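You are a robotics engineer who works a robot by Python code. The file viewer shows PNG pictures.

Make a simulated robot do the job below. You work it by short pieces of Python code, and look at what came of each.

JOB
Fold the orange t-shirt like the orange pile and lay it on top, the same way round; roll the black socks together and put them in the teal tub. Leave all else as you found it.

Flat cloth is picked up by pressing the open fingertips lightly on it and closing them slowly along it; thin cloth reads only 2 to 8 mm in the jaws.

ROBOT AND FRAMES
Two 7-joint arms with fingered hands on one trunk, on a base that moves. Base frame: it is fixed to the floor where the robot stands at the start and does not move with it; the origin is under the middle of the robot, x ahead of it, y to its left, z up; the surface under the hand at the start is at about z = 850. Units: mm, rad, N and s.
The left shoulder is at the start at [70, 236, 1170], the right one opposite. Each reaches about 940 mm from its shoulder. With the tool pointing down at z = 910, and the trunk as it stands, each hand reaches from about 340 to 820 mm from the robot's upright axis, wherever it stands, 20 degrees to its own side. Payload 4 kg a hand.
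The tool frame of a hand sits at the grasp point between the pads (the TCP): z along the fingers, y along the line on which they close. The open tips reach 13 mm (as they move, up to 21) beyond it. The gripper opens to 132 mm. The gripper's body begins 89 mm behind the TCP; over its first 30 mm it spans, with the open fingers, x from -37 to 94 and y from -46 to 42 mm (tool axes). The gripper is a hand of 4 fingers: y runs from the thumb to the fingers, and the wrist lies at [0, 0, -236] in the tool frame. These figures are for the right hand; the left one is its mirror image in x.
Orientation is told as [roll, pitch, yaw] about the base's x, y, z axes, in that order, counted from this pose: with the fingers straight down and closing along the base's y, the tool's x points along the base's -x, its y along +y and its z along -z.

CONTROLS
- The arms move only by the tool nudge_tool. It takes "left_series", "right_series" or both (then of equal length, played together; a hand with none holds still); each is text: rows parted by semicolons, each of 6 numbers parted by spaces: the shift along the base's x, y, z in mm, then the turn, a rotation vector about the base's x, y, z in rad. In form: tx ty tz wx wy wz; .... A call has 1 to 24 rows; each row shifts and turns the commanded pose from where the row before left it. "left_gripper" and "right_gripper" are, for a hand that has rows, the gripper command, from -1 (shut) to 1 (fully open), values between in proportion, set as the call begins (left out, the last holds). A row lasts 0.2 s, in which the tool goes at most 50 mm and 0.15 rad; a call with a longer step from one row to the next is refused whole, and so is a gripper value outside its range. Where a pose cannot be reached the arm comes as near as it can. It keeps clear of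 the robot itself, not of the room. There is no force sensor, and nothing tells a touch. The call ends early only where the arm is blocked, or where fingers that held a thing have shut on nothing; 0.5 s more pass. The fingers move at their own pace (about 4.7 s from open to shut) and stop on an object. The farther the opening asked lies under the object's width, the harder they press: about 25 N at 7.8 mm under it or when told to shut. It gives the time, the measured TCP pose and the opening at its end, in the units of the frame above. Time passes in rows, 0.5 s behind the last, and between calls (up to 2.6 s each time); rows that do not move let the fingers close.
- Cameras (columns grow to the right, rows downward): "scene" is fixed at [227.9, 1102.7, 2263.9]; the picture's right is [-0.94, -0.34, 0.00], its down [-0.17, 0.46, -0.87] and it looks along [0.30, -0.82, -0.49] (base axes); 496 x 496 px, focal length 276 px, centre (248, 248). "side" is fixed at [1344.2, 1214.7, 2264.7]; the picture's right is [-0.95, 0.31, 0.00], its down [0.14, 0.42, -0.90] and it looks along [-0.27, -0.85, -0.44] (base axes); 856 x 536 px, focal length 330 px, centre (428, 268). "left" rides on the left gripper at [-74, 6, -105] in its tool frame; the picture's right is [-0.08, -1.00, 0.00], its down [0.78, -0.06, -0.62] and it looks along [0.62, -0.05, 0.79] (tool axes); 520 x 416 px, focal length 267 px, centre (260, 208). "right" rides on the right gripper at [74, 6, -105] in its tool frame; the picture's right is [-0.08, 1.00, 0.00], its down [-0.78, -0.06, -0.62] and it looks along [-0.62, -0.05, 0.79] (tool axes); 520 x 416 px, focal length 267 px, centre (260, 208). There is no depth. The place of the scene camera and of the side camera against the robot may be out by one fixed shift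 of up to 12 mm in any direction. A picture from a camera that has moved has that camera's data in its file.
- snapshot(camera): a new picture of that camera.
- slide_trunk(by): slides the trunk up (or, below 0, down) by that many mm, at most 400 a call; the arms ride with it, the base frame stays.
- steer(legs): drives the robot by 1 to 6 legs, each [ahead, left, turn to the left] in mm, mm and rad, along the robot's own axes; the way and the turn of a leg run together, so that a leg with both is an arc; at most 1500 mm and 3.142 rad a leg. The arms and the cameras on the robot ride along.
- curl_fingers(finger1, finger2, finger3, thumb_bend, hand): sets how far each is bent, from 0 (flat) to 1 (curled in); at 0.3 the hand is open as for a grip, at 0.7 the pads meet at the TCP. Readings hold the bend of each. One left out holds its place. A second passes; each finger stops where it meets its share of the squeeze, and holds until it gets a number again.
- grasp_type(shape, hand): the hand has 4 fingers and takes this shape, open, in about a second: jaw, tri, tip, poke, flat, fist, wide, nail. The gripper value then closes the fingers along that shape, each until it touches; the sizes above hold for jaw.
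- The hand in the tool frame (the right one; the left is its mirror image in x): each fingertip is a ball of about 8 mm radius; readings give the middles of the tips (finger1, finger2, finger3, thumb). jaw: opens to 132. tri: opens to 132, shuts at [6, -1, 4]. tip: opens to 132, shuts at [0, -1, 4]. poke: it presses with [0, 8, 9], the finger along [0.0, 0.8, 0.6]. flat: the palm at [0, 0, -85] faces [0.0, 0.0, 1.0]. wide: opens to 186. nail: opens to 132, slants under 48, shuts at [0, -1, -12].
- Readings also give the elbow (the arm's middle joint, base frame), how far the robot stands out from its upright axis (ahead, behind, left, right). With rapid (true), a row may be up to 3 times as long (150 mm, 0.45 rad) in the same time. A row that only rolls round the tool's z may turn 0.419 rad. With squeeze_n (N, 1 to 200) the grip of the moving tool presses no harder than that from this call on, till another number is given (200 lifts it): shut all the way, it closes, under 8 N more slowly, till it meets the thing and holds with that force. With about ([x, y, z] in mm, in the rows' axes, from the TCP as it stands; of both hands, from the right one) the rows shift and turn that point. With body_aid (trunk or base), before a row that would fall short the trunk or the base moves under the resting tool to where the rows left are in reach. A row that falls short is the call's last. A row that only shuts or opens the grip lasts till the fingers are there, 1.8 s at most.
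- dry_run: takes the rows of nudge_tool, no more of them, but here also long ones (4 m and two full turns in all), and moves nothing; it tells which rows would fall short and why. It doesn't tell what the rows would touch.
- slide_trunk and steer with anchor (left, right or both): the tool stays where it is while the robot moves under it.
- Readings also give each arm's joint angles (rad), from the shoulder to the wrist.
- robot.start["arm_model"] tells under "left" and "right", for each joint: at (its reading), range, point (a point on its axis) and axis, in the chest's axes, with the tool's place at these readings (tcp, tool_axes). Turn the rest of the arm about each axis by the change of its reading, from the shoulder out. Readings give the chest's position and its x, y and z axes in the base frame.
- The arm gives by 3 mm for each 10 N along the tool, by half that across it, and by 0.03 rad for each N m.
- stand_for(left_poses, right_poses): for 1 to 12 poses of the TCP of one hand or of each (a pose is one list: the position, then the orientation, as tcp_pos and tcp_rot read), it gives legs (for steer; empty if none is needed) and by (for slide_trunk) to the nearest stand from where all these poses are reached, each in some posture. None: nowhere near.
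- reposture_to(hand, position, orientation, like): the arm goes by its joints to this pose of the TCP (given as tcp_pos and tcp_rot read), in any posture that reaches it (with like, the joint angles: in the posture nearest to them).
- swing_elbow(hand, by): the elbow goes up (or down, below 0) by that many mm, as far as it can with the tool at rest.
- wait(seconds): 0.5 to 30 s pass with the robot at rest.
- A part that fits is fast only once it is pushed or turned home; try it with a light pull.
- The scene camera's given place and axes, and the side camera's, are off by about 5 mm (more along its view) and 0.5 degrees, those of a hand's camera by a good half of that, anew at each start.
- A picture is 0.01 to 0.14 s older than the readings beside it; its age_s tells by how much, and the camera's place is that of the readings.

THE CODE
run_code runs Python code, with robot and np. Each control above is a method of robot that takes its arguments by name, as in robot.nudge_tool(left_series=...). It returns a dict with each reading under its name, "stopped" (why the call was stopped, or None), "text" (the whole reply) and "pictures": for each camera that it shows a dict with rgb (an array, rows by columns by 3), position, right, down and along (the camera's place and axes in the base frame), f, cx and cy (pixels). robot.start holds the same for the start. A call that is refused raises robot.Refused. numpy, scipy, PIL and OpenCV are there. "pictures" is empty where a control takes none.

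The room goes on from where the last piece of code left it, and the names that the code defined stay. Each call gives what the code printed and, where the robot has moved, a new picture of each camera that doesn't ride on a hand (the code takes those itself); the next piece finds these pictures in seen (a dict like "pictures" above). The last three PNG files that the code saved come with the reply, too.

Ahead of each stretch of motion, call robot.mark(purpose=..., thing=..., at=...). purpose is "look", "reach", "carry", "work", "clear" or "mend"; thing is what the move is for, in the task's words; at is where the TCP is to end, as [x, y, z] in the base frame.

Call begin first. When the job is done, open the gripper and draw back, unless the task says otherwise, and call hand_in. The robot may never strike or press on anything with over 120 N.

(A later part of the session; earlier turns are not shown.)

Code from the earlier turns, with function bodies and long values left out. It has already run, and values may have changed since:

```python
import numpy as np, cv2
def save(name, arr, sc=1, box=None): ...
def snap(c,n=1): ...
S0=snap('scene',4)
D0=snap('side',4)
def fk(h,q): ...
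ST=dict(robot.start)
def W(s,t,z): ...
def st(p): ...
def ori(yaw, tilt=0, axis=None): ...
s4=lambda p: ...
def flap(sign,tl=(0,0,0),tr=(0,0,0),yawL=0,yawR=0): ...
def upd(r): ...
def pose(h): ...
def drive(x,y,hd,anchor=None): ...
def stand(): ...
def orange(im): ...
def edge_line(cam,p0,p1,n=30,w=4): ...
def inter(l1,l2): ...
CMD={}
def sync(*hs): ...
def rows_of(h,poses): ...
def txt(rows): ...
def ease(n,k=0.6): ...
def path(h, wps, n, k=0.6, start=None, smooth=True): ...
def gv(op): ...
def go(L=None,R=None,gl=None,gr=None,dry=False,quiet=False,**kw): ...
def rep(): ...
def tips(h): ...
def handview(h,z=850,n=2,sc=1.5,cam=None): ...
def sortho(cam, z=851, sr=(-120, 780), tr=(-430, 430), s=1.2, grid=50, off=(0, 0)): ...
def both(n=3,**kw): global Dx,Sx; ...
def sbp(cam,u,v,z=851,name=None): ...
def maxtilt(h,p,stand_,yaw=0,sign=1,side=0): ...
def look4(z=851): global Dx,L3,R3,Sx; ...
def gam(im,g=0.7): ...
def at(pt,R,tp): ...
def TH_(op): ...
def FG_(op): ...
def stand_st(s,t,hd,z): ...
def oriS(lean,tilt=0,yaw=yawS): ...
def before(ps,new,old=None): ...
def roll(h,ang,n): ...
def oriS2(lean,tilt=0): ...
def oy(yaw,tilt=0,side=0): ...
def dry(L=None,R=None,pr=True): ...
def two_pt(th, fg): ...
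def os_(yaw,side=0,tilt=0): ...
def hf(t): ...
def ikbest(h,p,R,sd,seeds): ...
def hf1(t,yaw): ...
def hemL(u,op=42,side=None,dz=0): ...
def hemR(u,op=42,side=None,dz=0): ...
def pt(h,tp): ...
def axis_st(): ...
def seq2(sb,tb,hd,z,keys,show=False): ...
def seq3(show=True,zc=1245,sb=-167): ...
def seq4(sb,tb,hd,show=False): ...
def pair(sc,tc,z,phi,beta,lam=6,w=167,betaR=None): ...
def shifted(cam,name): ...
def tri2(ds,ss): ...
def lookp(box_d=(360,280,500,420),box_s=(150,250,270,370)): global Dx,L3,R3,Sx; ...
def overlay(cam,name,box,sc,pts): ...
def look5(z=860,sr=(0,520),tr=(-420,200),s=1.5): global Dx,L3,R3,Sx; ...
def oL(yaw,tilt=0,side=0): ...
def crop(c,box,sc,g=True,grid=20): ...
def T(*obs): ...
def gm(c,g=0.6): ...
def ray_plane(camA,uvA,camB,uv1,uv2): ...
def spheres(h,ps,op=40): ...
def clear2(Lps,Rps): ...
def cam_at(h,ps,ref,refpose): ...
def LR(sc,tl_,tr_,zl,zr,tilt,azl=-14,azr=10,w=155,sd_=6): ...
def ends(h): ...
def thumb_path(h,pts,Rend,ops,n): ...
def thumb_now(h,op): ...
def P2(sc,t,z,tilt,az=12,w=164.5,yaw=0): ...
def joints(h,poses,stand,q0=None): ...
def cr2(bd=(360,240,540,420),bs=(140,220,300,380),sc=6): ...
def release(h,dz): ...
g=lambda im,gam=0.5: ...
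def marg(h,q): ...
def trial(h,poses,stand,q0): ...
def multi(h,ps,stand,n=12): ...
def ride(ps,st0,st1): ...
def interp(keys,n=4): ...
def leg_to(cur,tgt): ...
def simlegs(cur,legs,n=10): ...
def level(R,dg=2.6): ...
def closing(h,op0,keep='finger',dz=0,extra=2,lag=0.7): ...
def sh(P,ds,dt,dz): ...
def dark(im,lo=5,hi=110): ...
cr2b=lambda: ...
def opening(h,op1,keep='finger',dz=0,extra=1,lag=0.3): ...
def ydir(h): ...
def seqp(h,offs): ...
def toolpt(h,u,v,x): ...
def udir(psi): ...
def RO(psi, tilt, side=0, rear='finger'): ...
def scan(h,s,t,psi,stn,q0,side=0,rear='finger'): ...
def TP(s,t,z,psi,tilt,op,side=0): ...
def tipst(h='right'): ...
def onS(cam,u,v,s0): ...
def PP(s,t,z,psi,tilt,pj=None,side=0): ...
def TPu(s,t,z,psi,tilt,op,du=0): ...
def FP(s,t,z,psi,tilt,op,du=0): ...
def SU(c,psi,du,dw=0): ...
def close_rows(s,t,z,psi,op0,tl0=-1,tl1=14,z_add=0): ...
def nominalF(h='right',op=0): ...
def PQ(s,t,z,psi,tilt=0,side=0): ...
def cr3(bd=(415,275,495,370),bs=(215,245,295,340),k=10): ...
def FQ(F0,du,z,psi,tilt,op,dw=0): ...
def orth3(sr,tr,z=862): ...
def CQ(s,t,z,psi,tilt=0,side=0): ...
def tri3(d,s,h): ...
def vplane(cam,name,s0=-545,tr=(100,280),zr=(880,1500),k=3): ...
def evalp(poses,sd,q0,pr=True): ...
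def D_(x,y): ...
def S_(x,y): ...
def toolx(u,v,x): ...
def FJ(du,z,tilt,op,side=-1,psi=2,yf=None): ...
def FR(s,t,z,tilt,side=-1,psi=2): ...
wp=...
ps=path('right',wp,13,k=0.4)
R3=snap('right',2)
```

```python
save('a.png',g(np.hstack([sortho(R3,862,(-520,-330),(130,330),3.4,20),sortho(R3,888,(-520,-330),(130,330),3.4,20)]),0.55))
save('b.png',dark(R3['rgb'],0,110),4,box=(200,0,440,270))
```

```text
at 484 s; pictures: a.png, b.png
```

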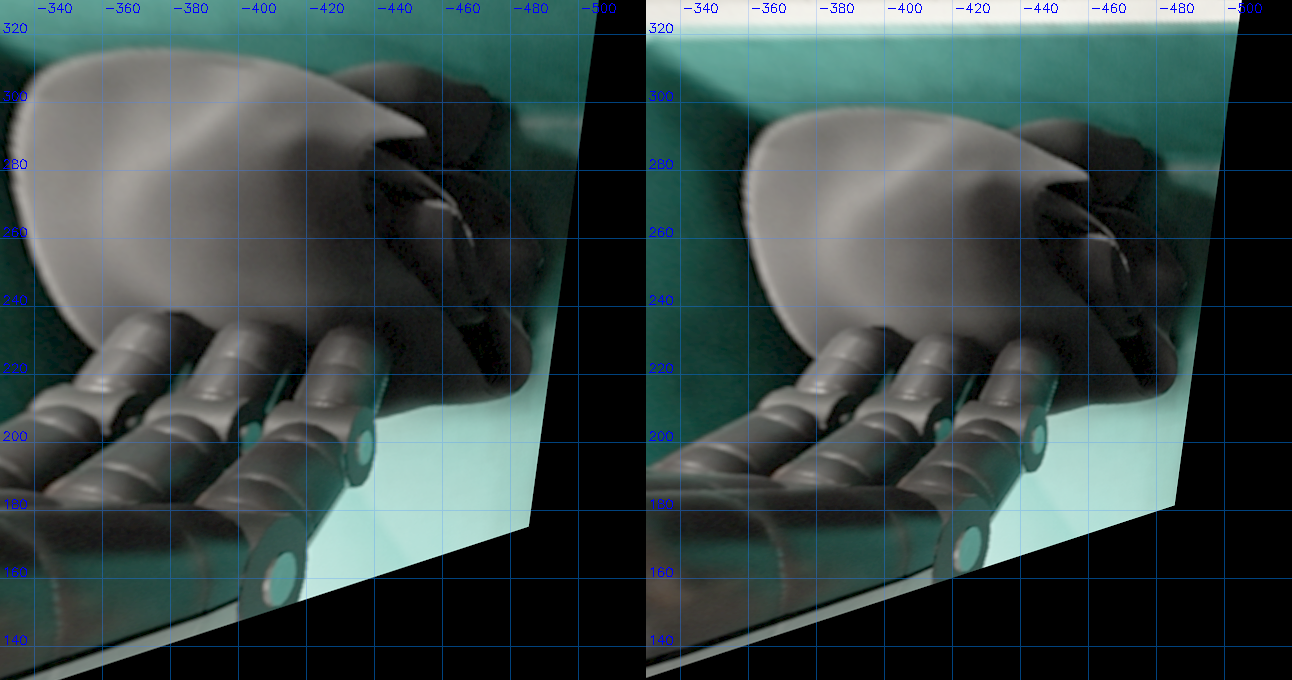

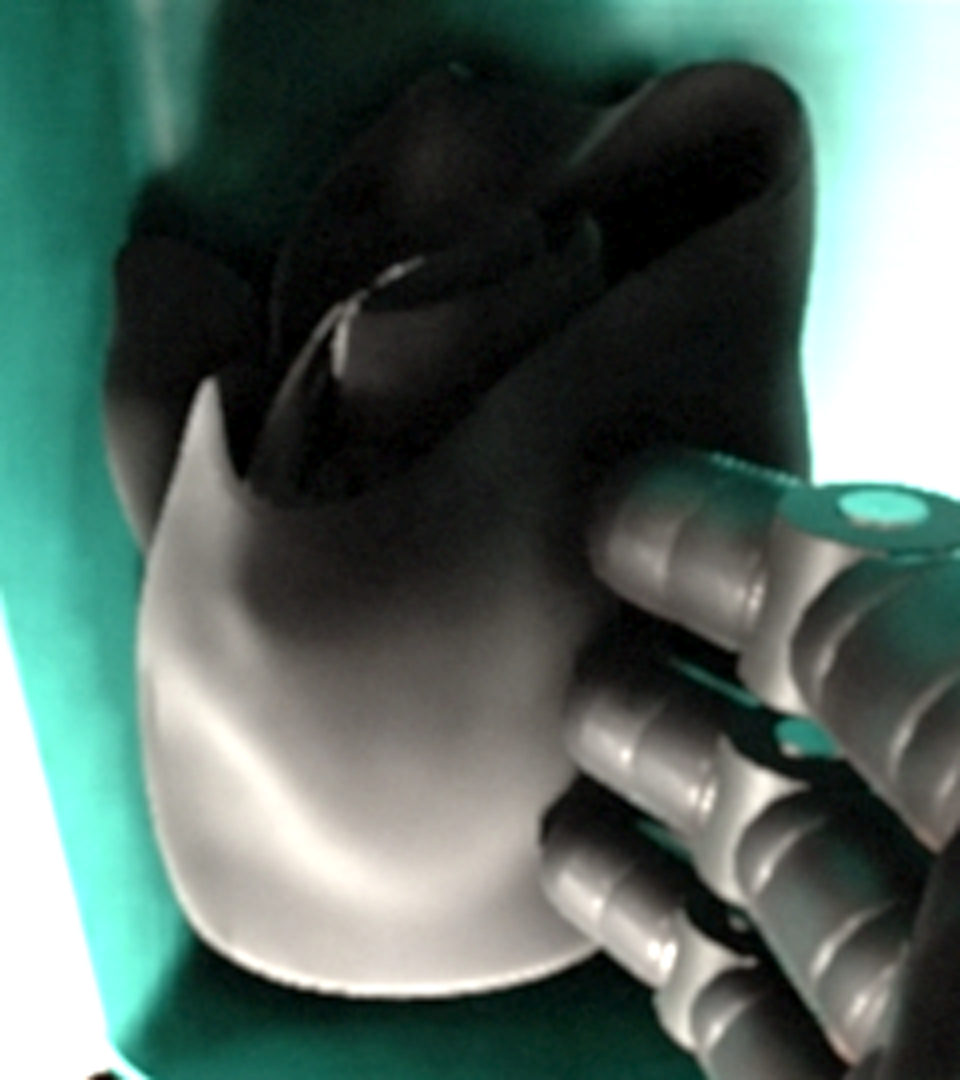

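```python
wp=[FR(-419,234,899,-24,-4),FR(-419,238,912,-24,-4),FR(-418,225,945,-20,-4),FR(-412,190,975,-12,-3)]
ps=path('right',wp,11,k=0.6)
print(evalp(ps,stand(),ST['right_joint angles'],pr=False)[:2])
robot.mark(purpose='clear',thing='rolled black socks in the teal tub',at=[float(v) for v in ps[-1][0]])
r=go(R=ps)
print(tipst(), 'elbow',st(np.array(ST['right_elbow'])))
R3=snap('right',3); Sx=snap('scene',3); Dx=snap('side',3)
save('a.png',g(R3['rgb'],0.55),2); cr3(bd=(370,295,450,375),bs=(180,250,260,330),k=10)
```

```text
(np.float64(0.0004228567721485218), np.float64(82.11765411499012))
left [  27.4 -261.7 1045.6] st [-262.4 -746.4] err [ 3.6 -0.2  0.6] rot err 0.005 open 46.9 bend [0.02, 0.56, 0.02, 0.56] tips [[-22.9, 102.4, -12.2], [0.1, 31.5, 5.4], [23.2, 101.8, -11.4], [0.2, -32.7, 3.9]] q [2.203, 0.981, -2.168, 2.19, -1.333, 0.243, 1.386]
right [1015.1 -357.5  988.4] st [-413.2  234.4] err [ 1.1  0.1 -0.9] rot err 0.008 open 74.1 bend [0.48, 0.48, 0.48, 0.47] tips [[23.1, 45.8, 5.8], [0.4, 45.5, 4.8], [-22.6, 44.5, 4.5], [-0.7, -46.6, 3.4]] q [1.796, 1.033, -2.105, 0.82, -1.361, 0.105, -0.415]
t 486.4 chest z 1303.2
[[-435.   189.6  974.8]
 [-412.3  190.8  974.5]
 [-389.4  192.8  973.7]
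 [-414.4  280.7  994.5]] elbow [-619.7   -2.5]
at 486 s; pictures: scene, side, a.png, b.png
```

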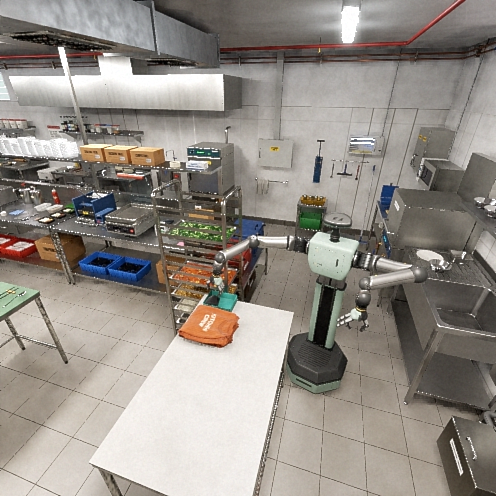

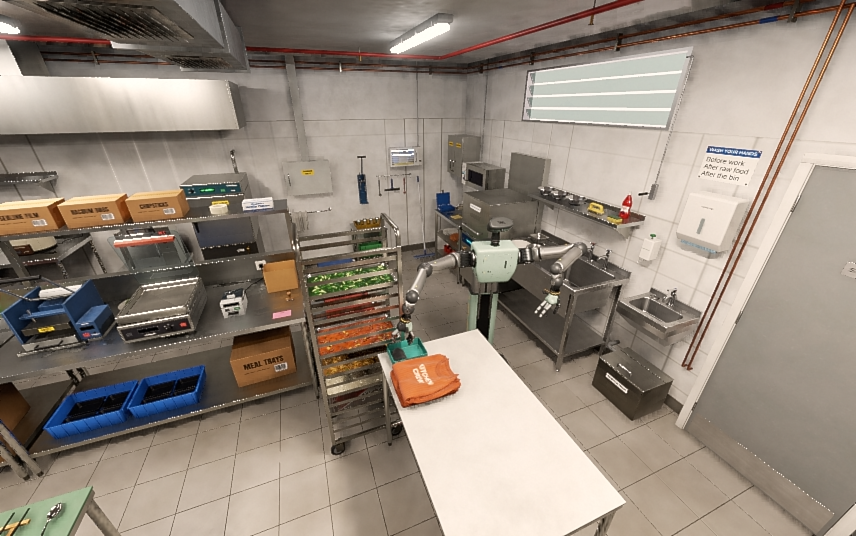

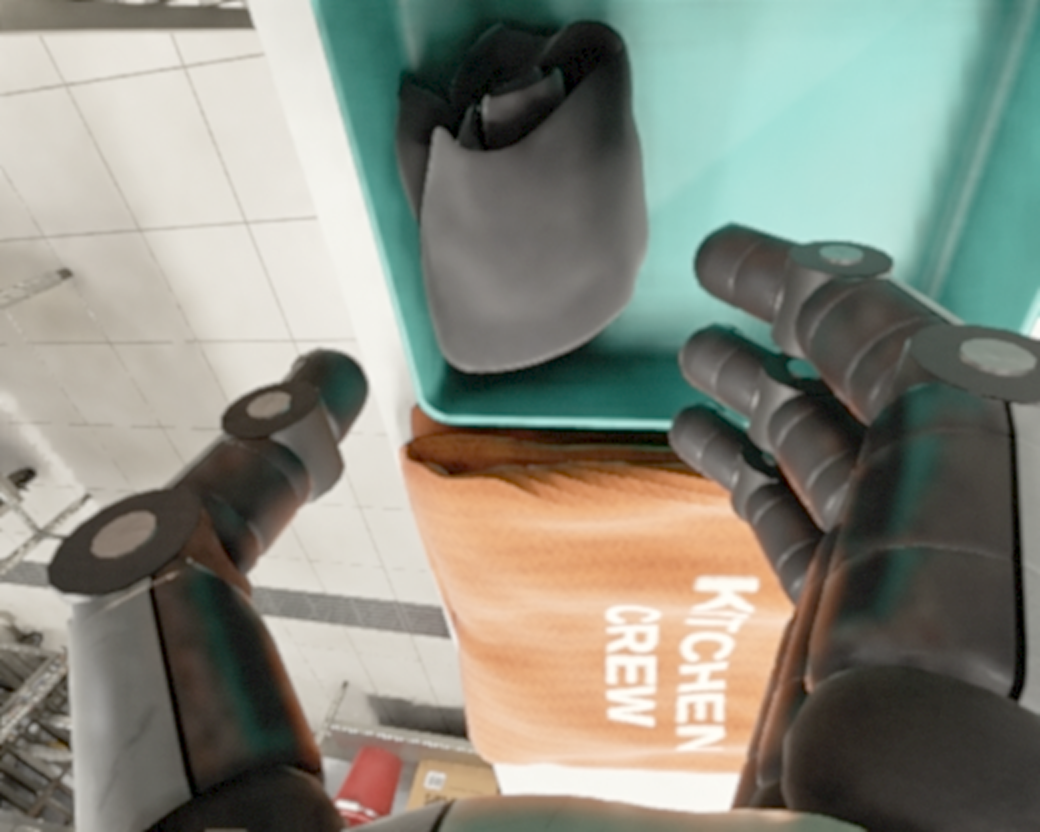

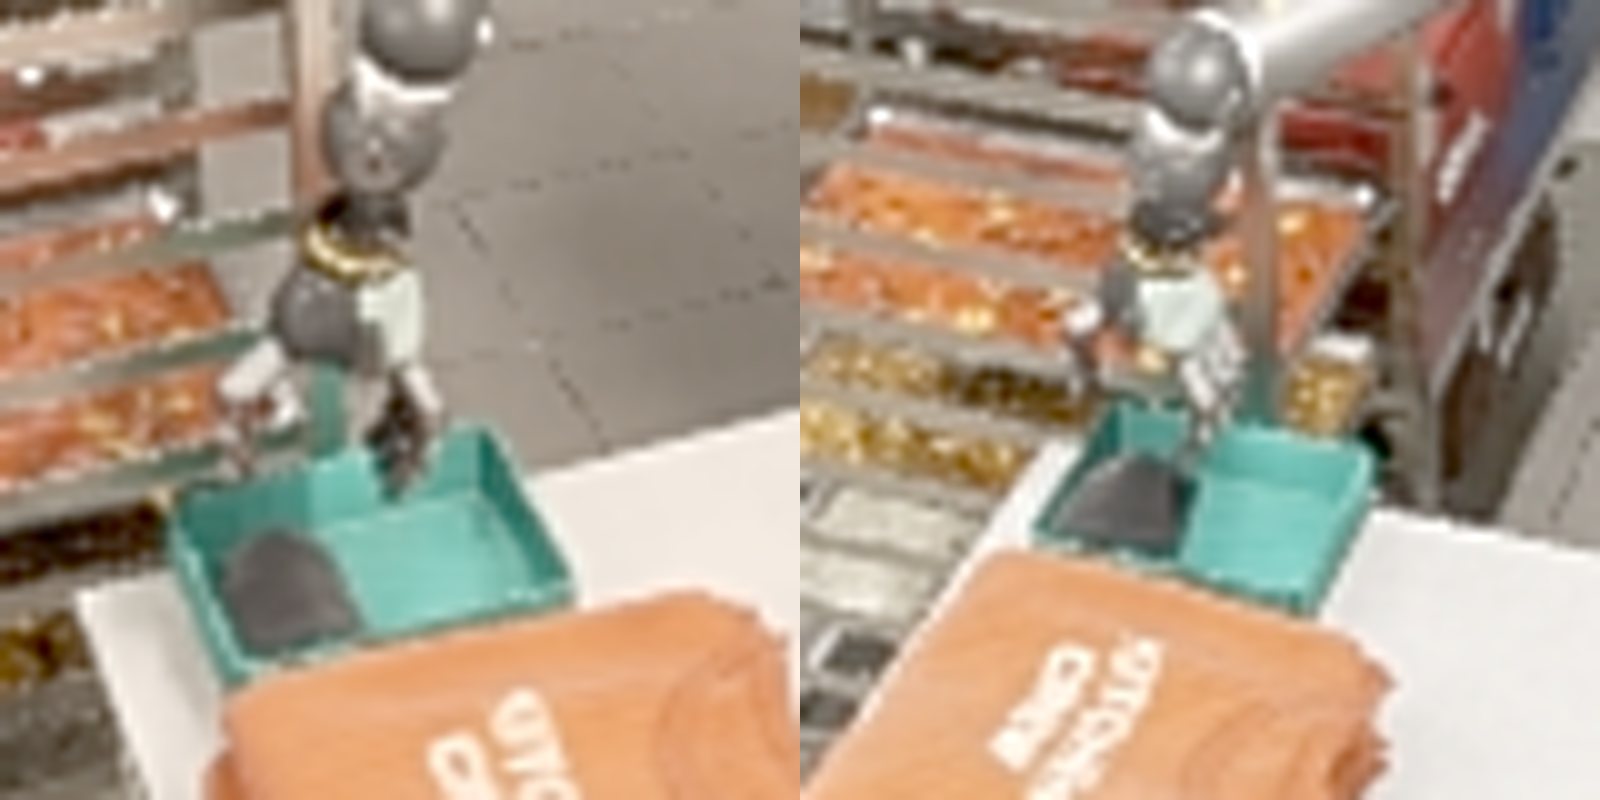

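```python
ps=path('right',[CQ(-400,100,1020,10,-8,0),CQ(-380,-90,1045,25,-3,0)],16)
print(evalp(ps,stand(),ST['right_joint angles'],pr=False)[:2])
Lp=[CMD['left']]*len(ps)
robot.mark(purpose='clear',thing='hands away from the teal tub and the orange pile',at=[float(v) for v in ps[-1][0]])
if dry(L=Lp,R=ps):
    r=go(L=Lp,R=ps,gl=132,gr=132)
R3=snap('right',3); Sx=snap('scene',4); Dx=snap('side',4)
save('a.png',g(R3['rgb'],0.7),2)
def crop(c,b,k): return cv2.resize(c['rgb'][b[1]:b[3],b[0]:b[2]],None,fx=k,fy=k,interpolation=cv2.INTER_CUBIC)
bd=(360,310,500,430); bs=(160,260,300,380)
save('b.png',np.vstack([np.hstack([crop(D0,bd,5),crop(Dx,bd,5)]),np.hstack([crop(S0,bs,5),crop(Sx,bs,5)])]))
```

```text
(np.float64(0.0007142435376019846), np.float64(85.07406794093727))
['every row is in reach']
left [  25.3 -261.3 1045. ] st [-261.9 -748.5] err [1.5 0.2 0. ] rot err 0.004 open 131.9 bend [0.02, 0.3, 0.02, 0.29] tips [[-22.9, 102.4, -12.2], [-0.5, 73.5, 5.4], [23.2, 101.8, -11.4], [-0.1, -76.1, 3.4]] q [2.199, 0.984, -2.171, 2.189, -1.332, 0.237, 1.381]
right [ 688.8 -342.1 1049.3] st [-379.6  -90.5] err [ 0.6 -0.1 -0.1] rot err 0.003 open 131.2 bend [0.3, 0.3, 0.29, 0.31] tips [[23.2, 74.0, 5.7], [1.2, 73.9, 4.7], [-23.0, 75.1, 5.9], [0.3, -75.0, 3.0]] q [2.189, 1.016, -2.21, 1.918, -1.419, 0.23, 1.0]
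t 490.7 chest z 1304.4
at 491 s; pictures: scene, side, a.png, b.png
```

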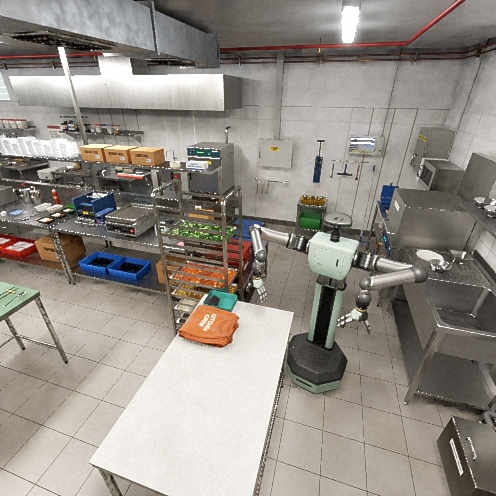

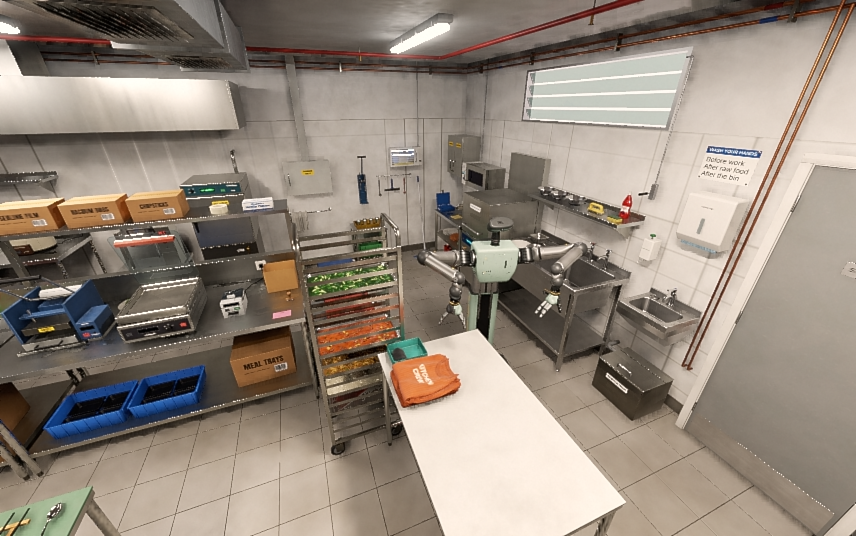

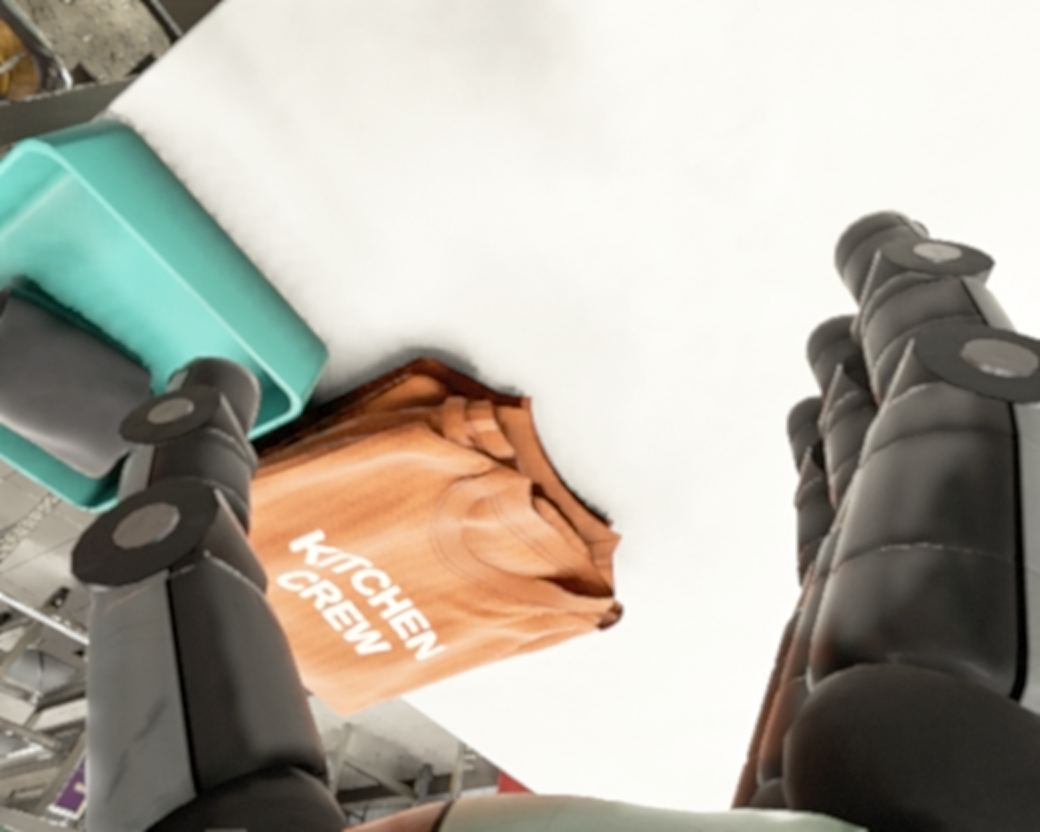

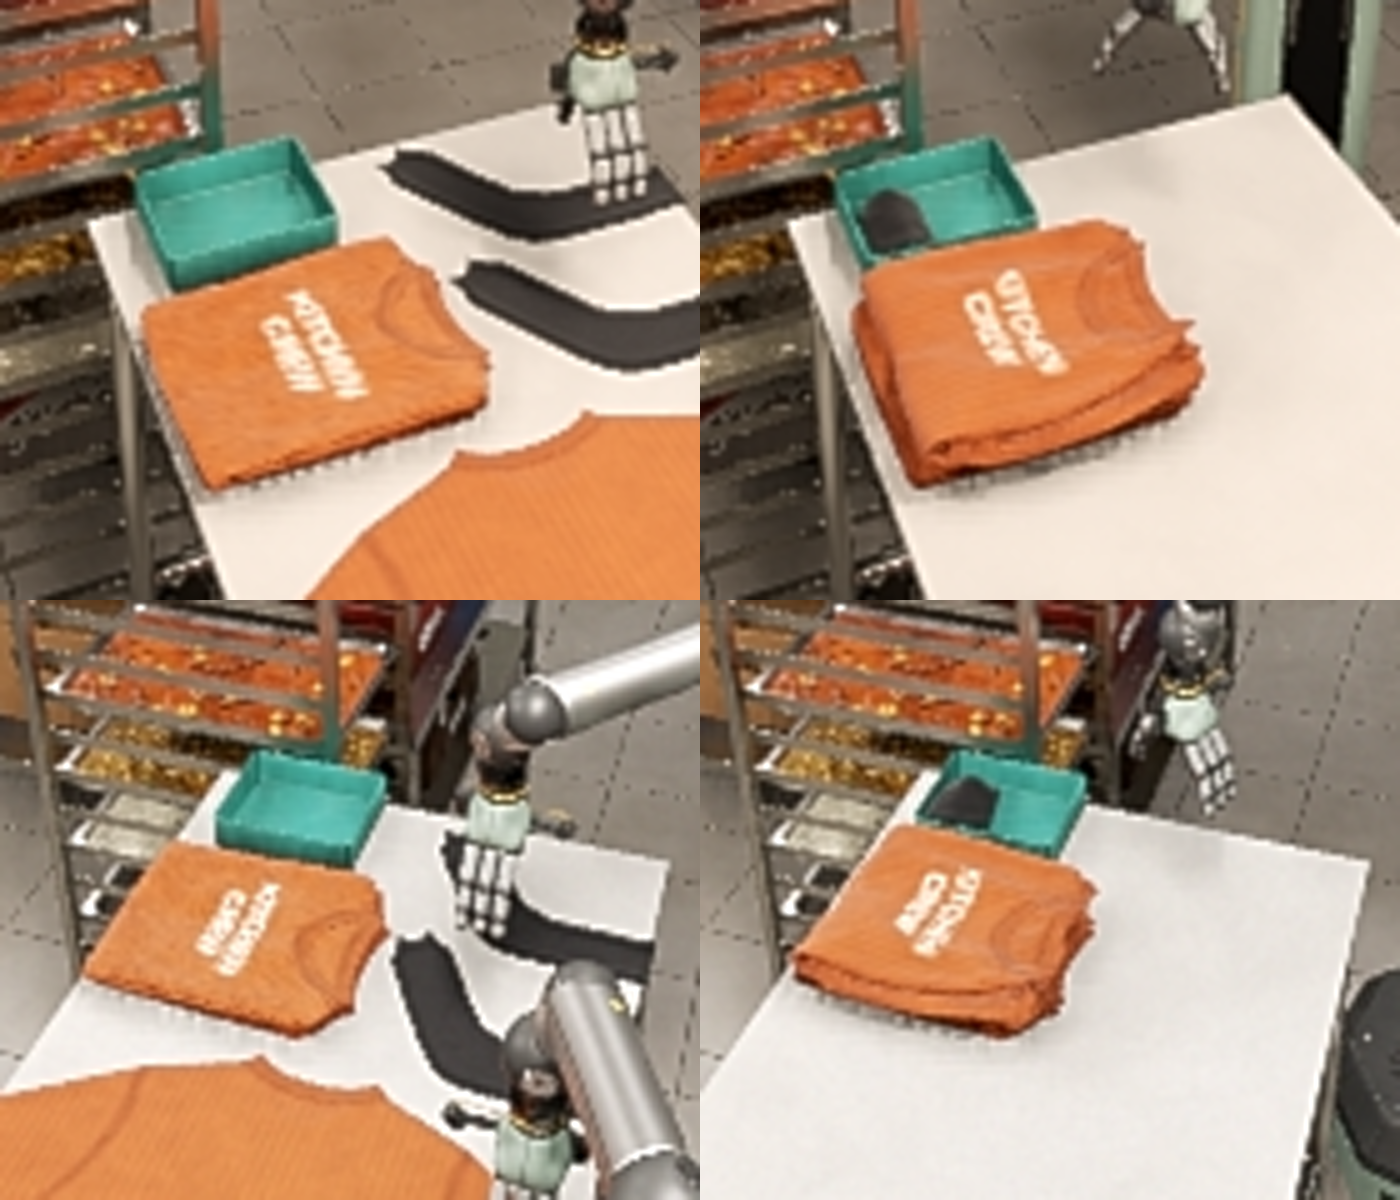

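```python
def diff(a,b):
    A_=cv2.GaussianBlur(a['rgb'].astype('f4'),(0,0),1.0); B_=cv2.GaussianBlur(b['rgb'].astype('f4'),(0,0),1.0)
    d=np.abs(A_-B_*A_.mean()/B_.mean()).max(2); im=(b['rgb']*0.6).astype('u1'); im[d>30]=(255,0,255); return im
save('a.png',diff(D0,Dx),1.6); save('b.png',diff(S0,Sx),1.8)
```

```text
at 491 s; pictures: a.png, b.png
```

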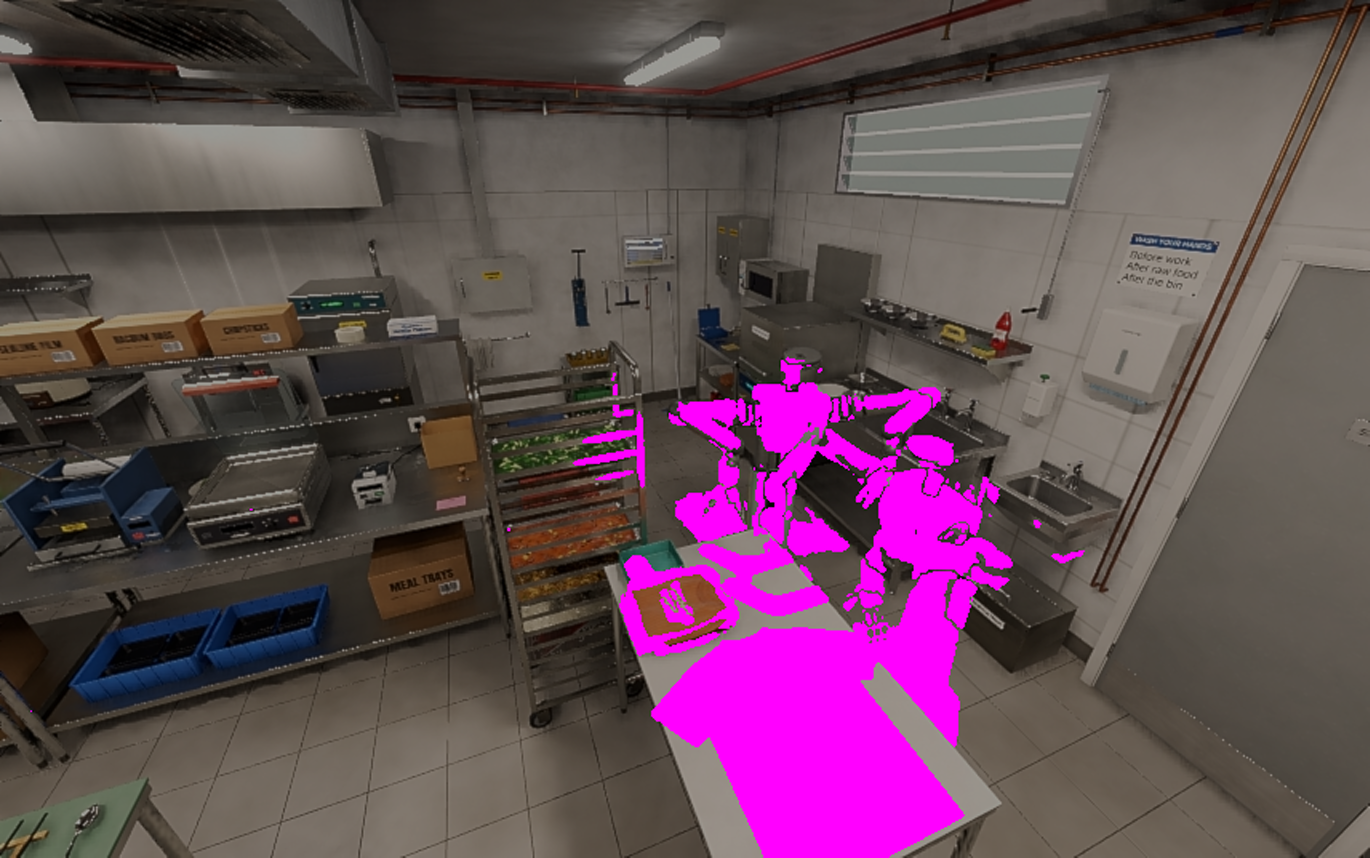

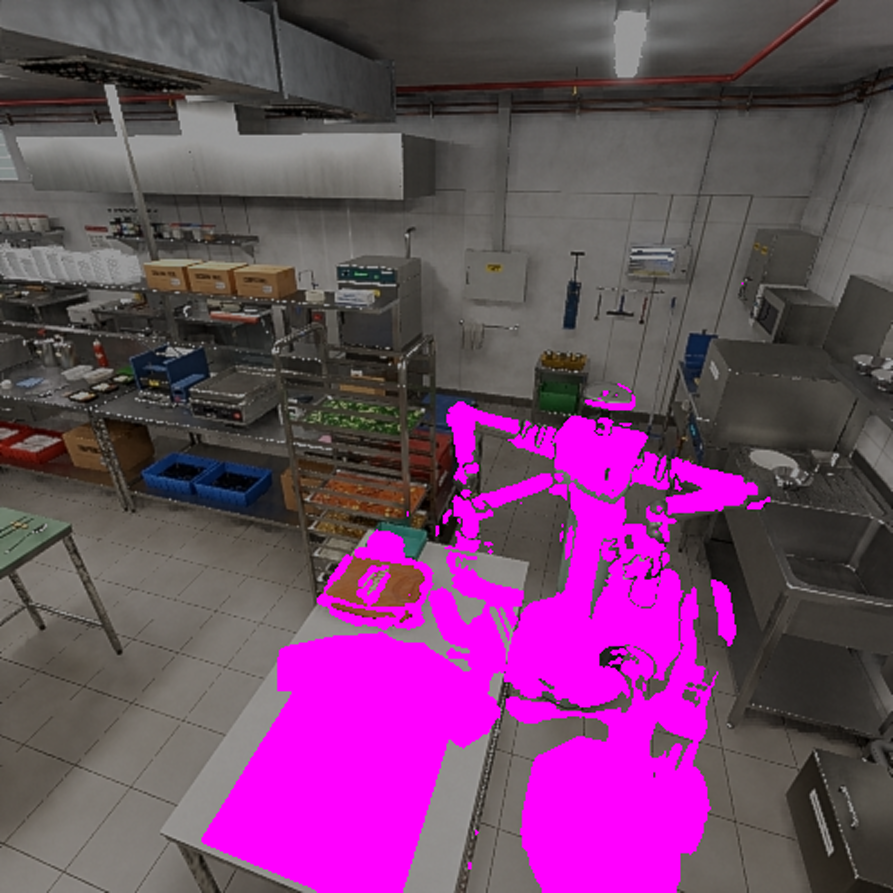

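Request:
hand_in()

```text
Handed in.
```

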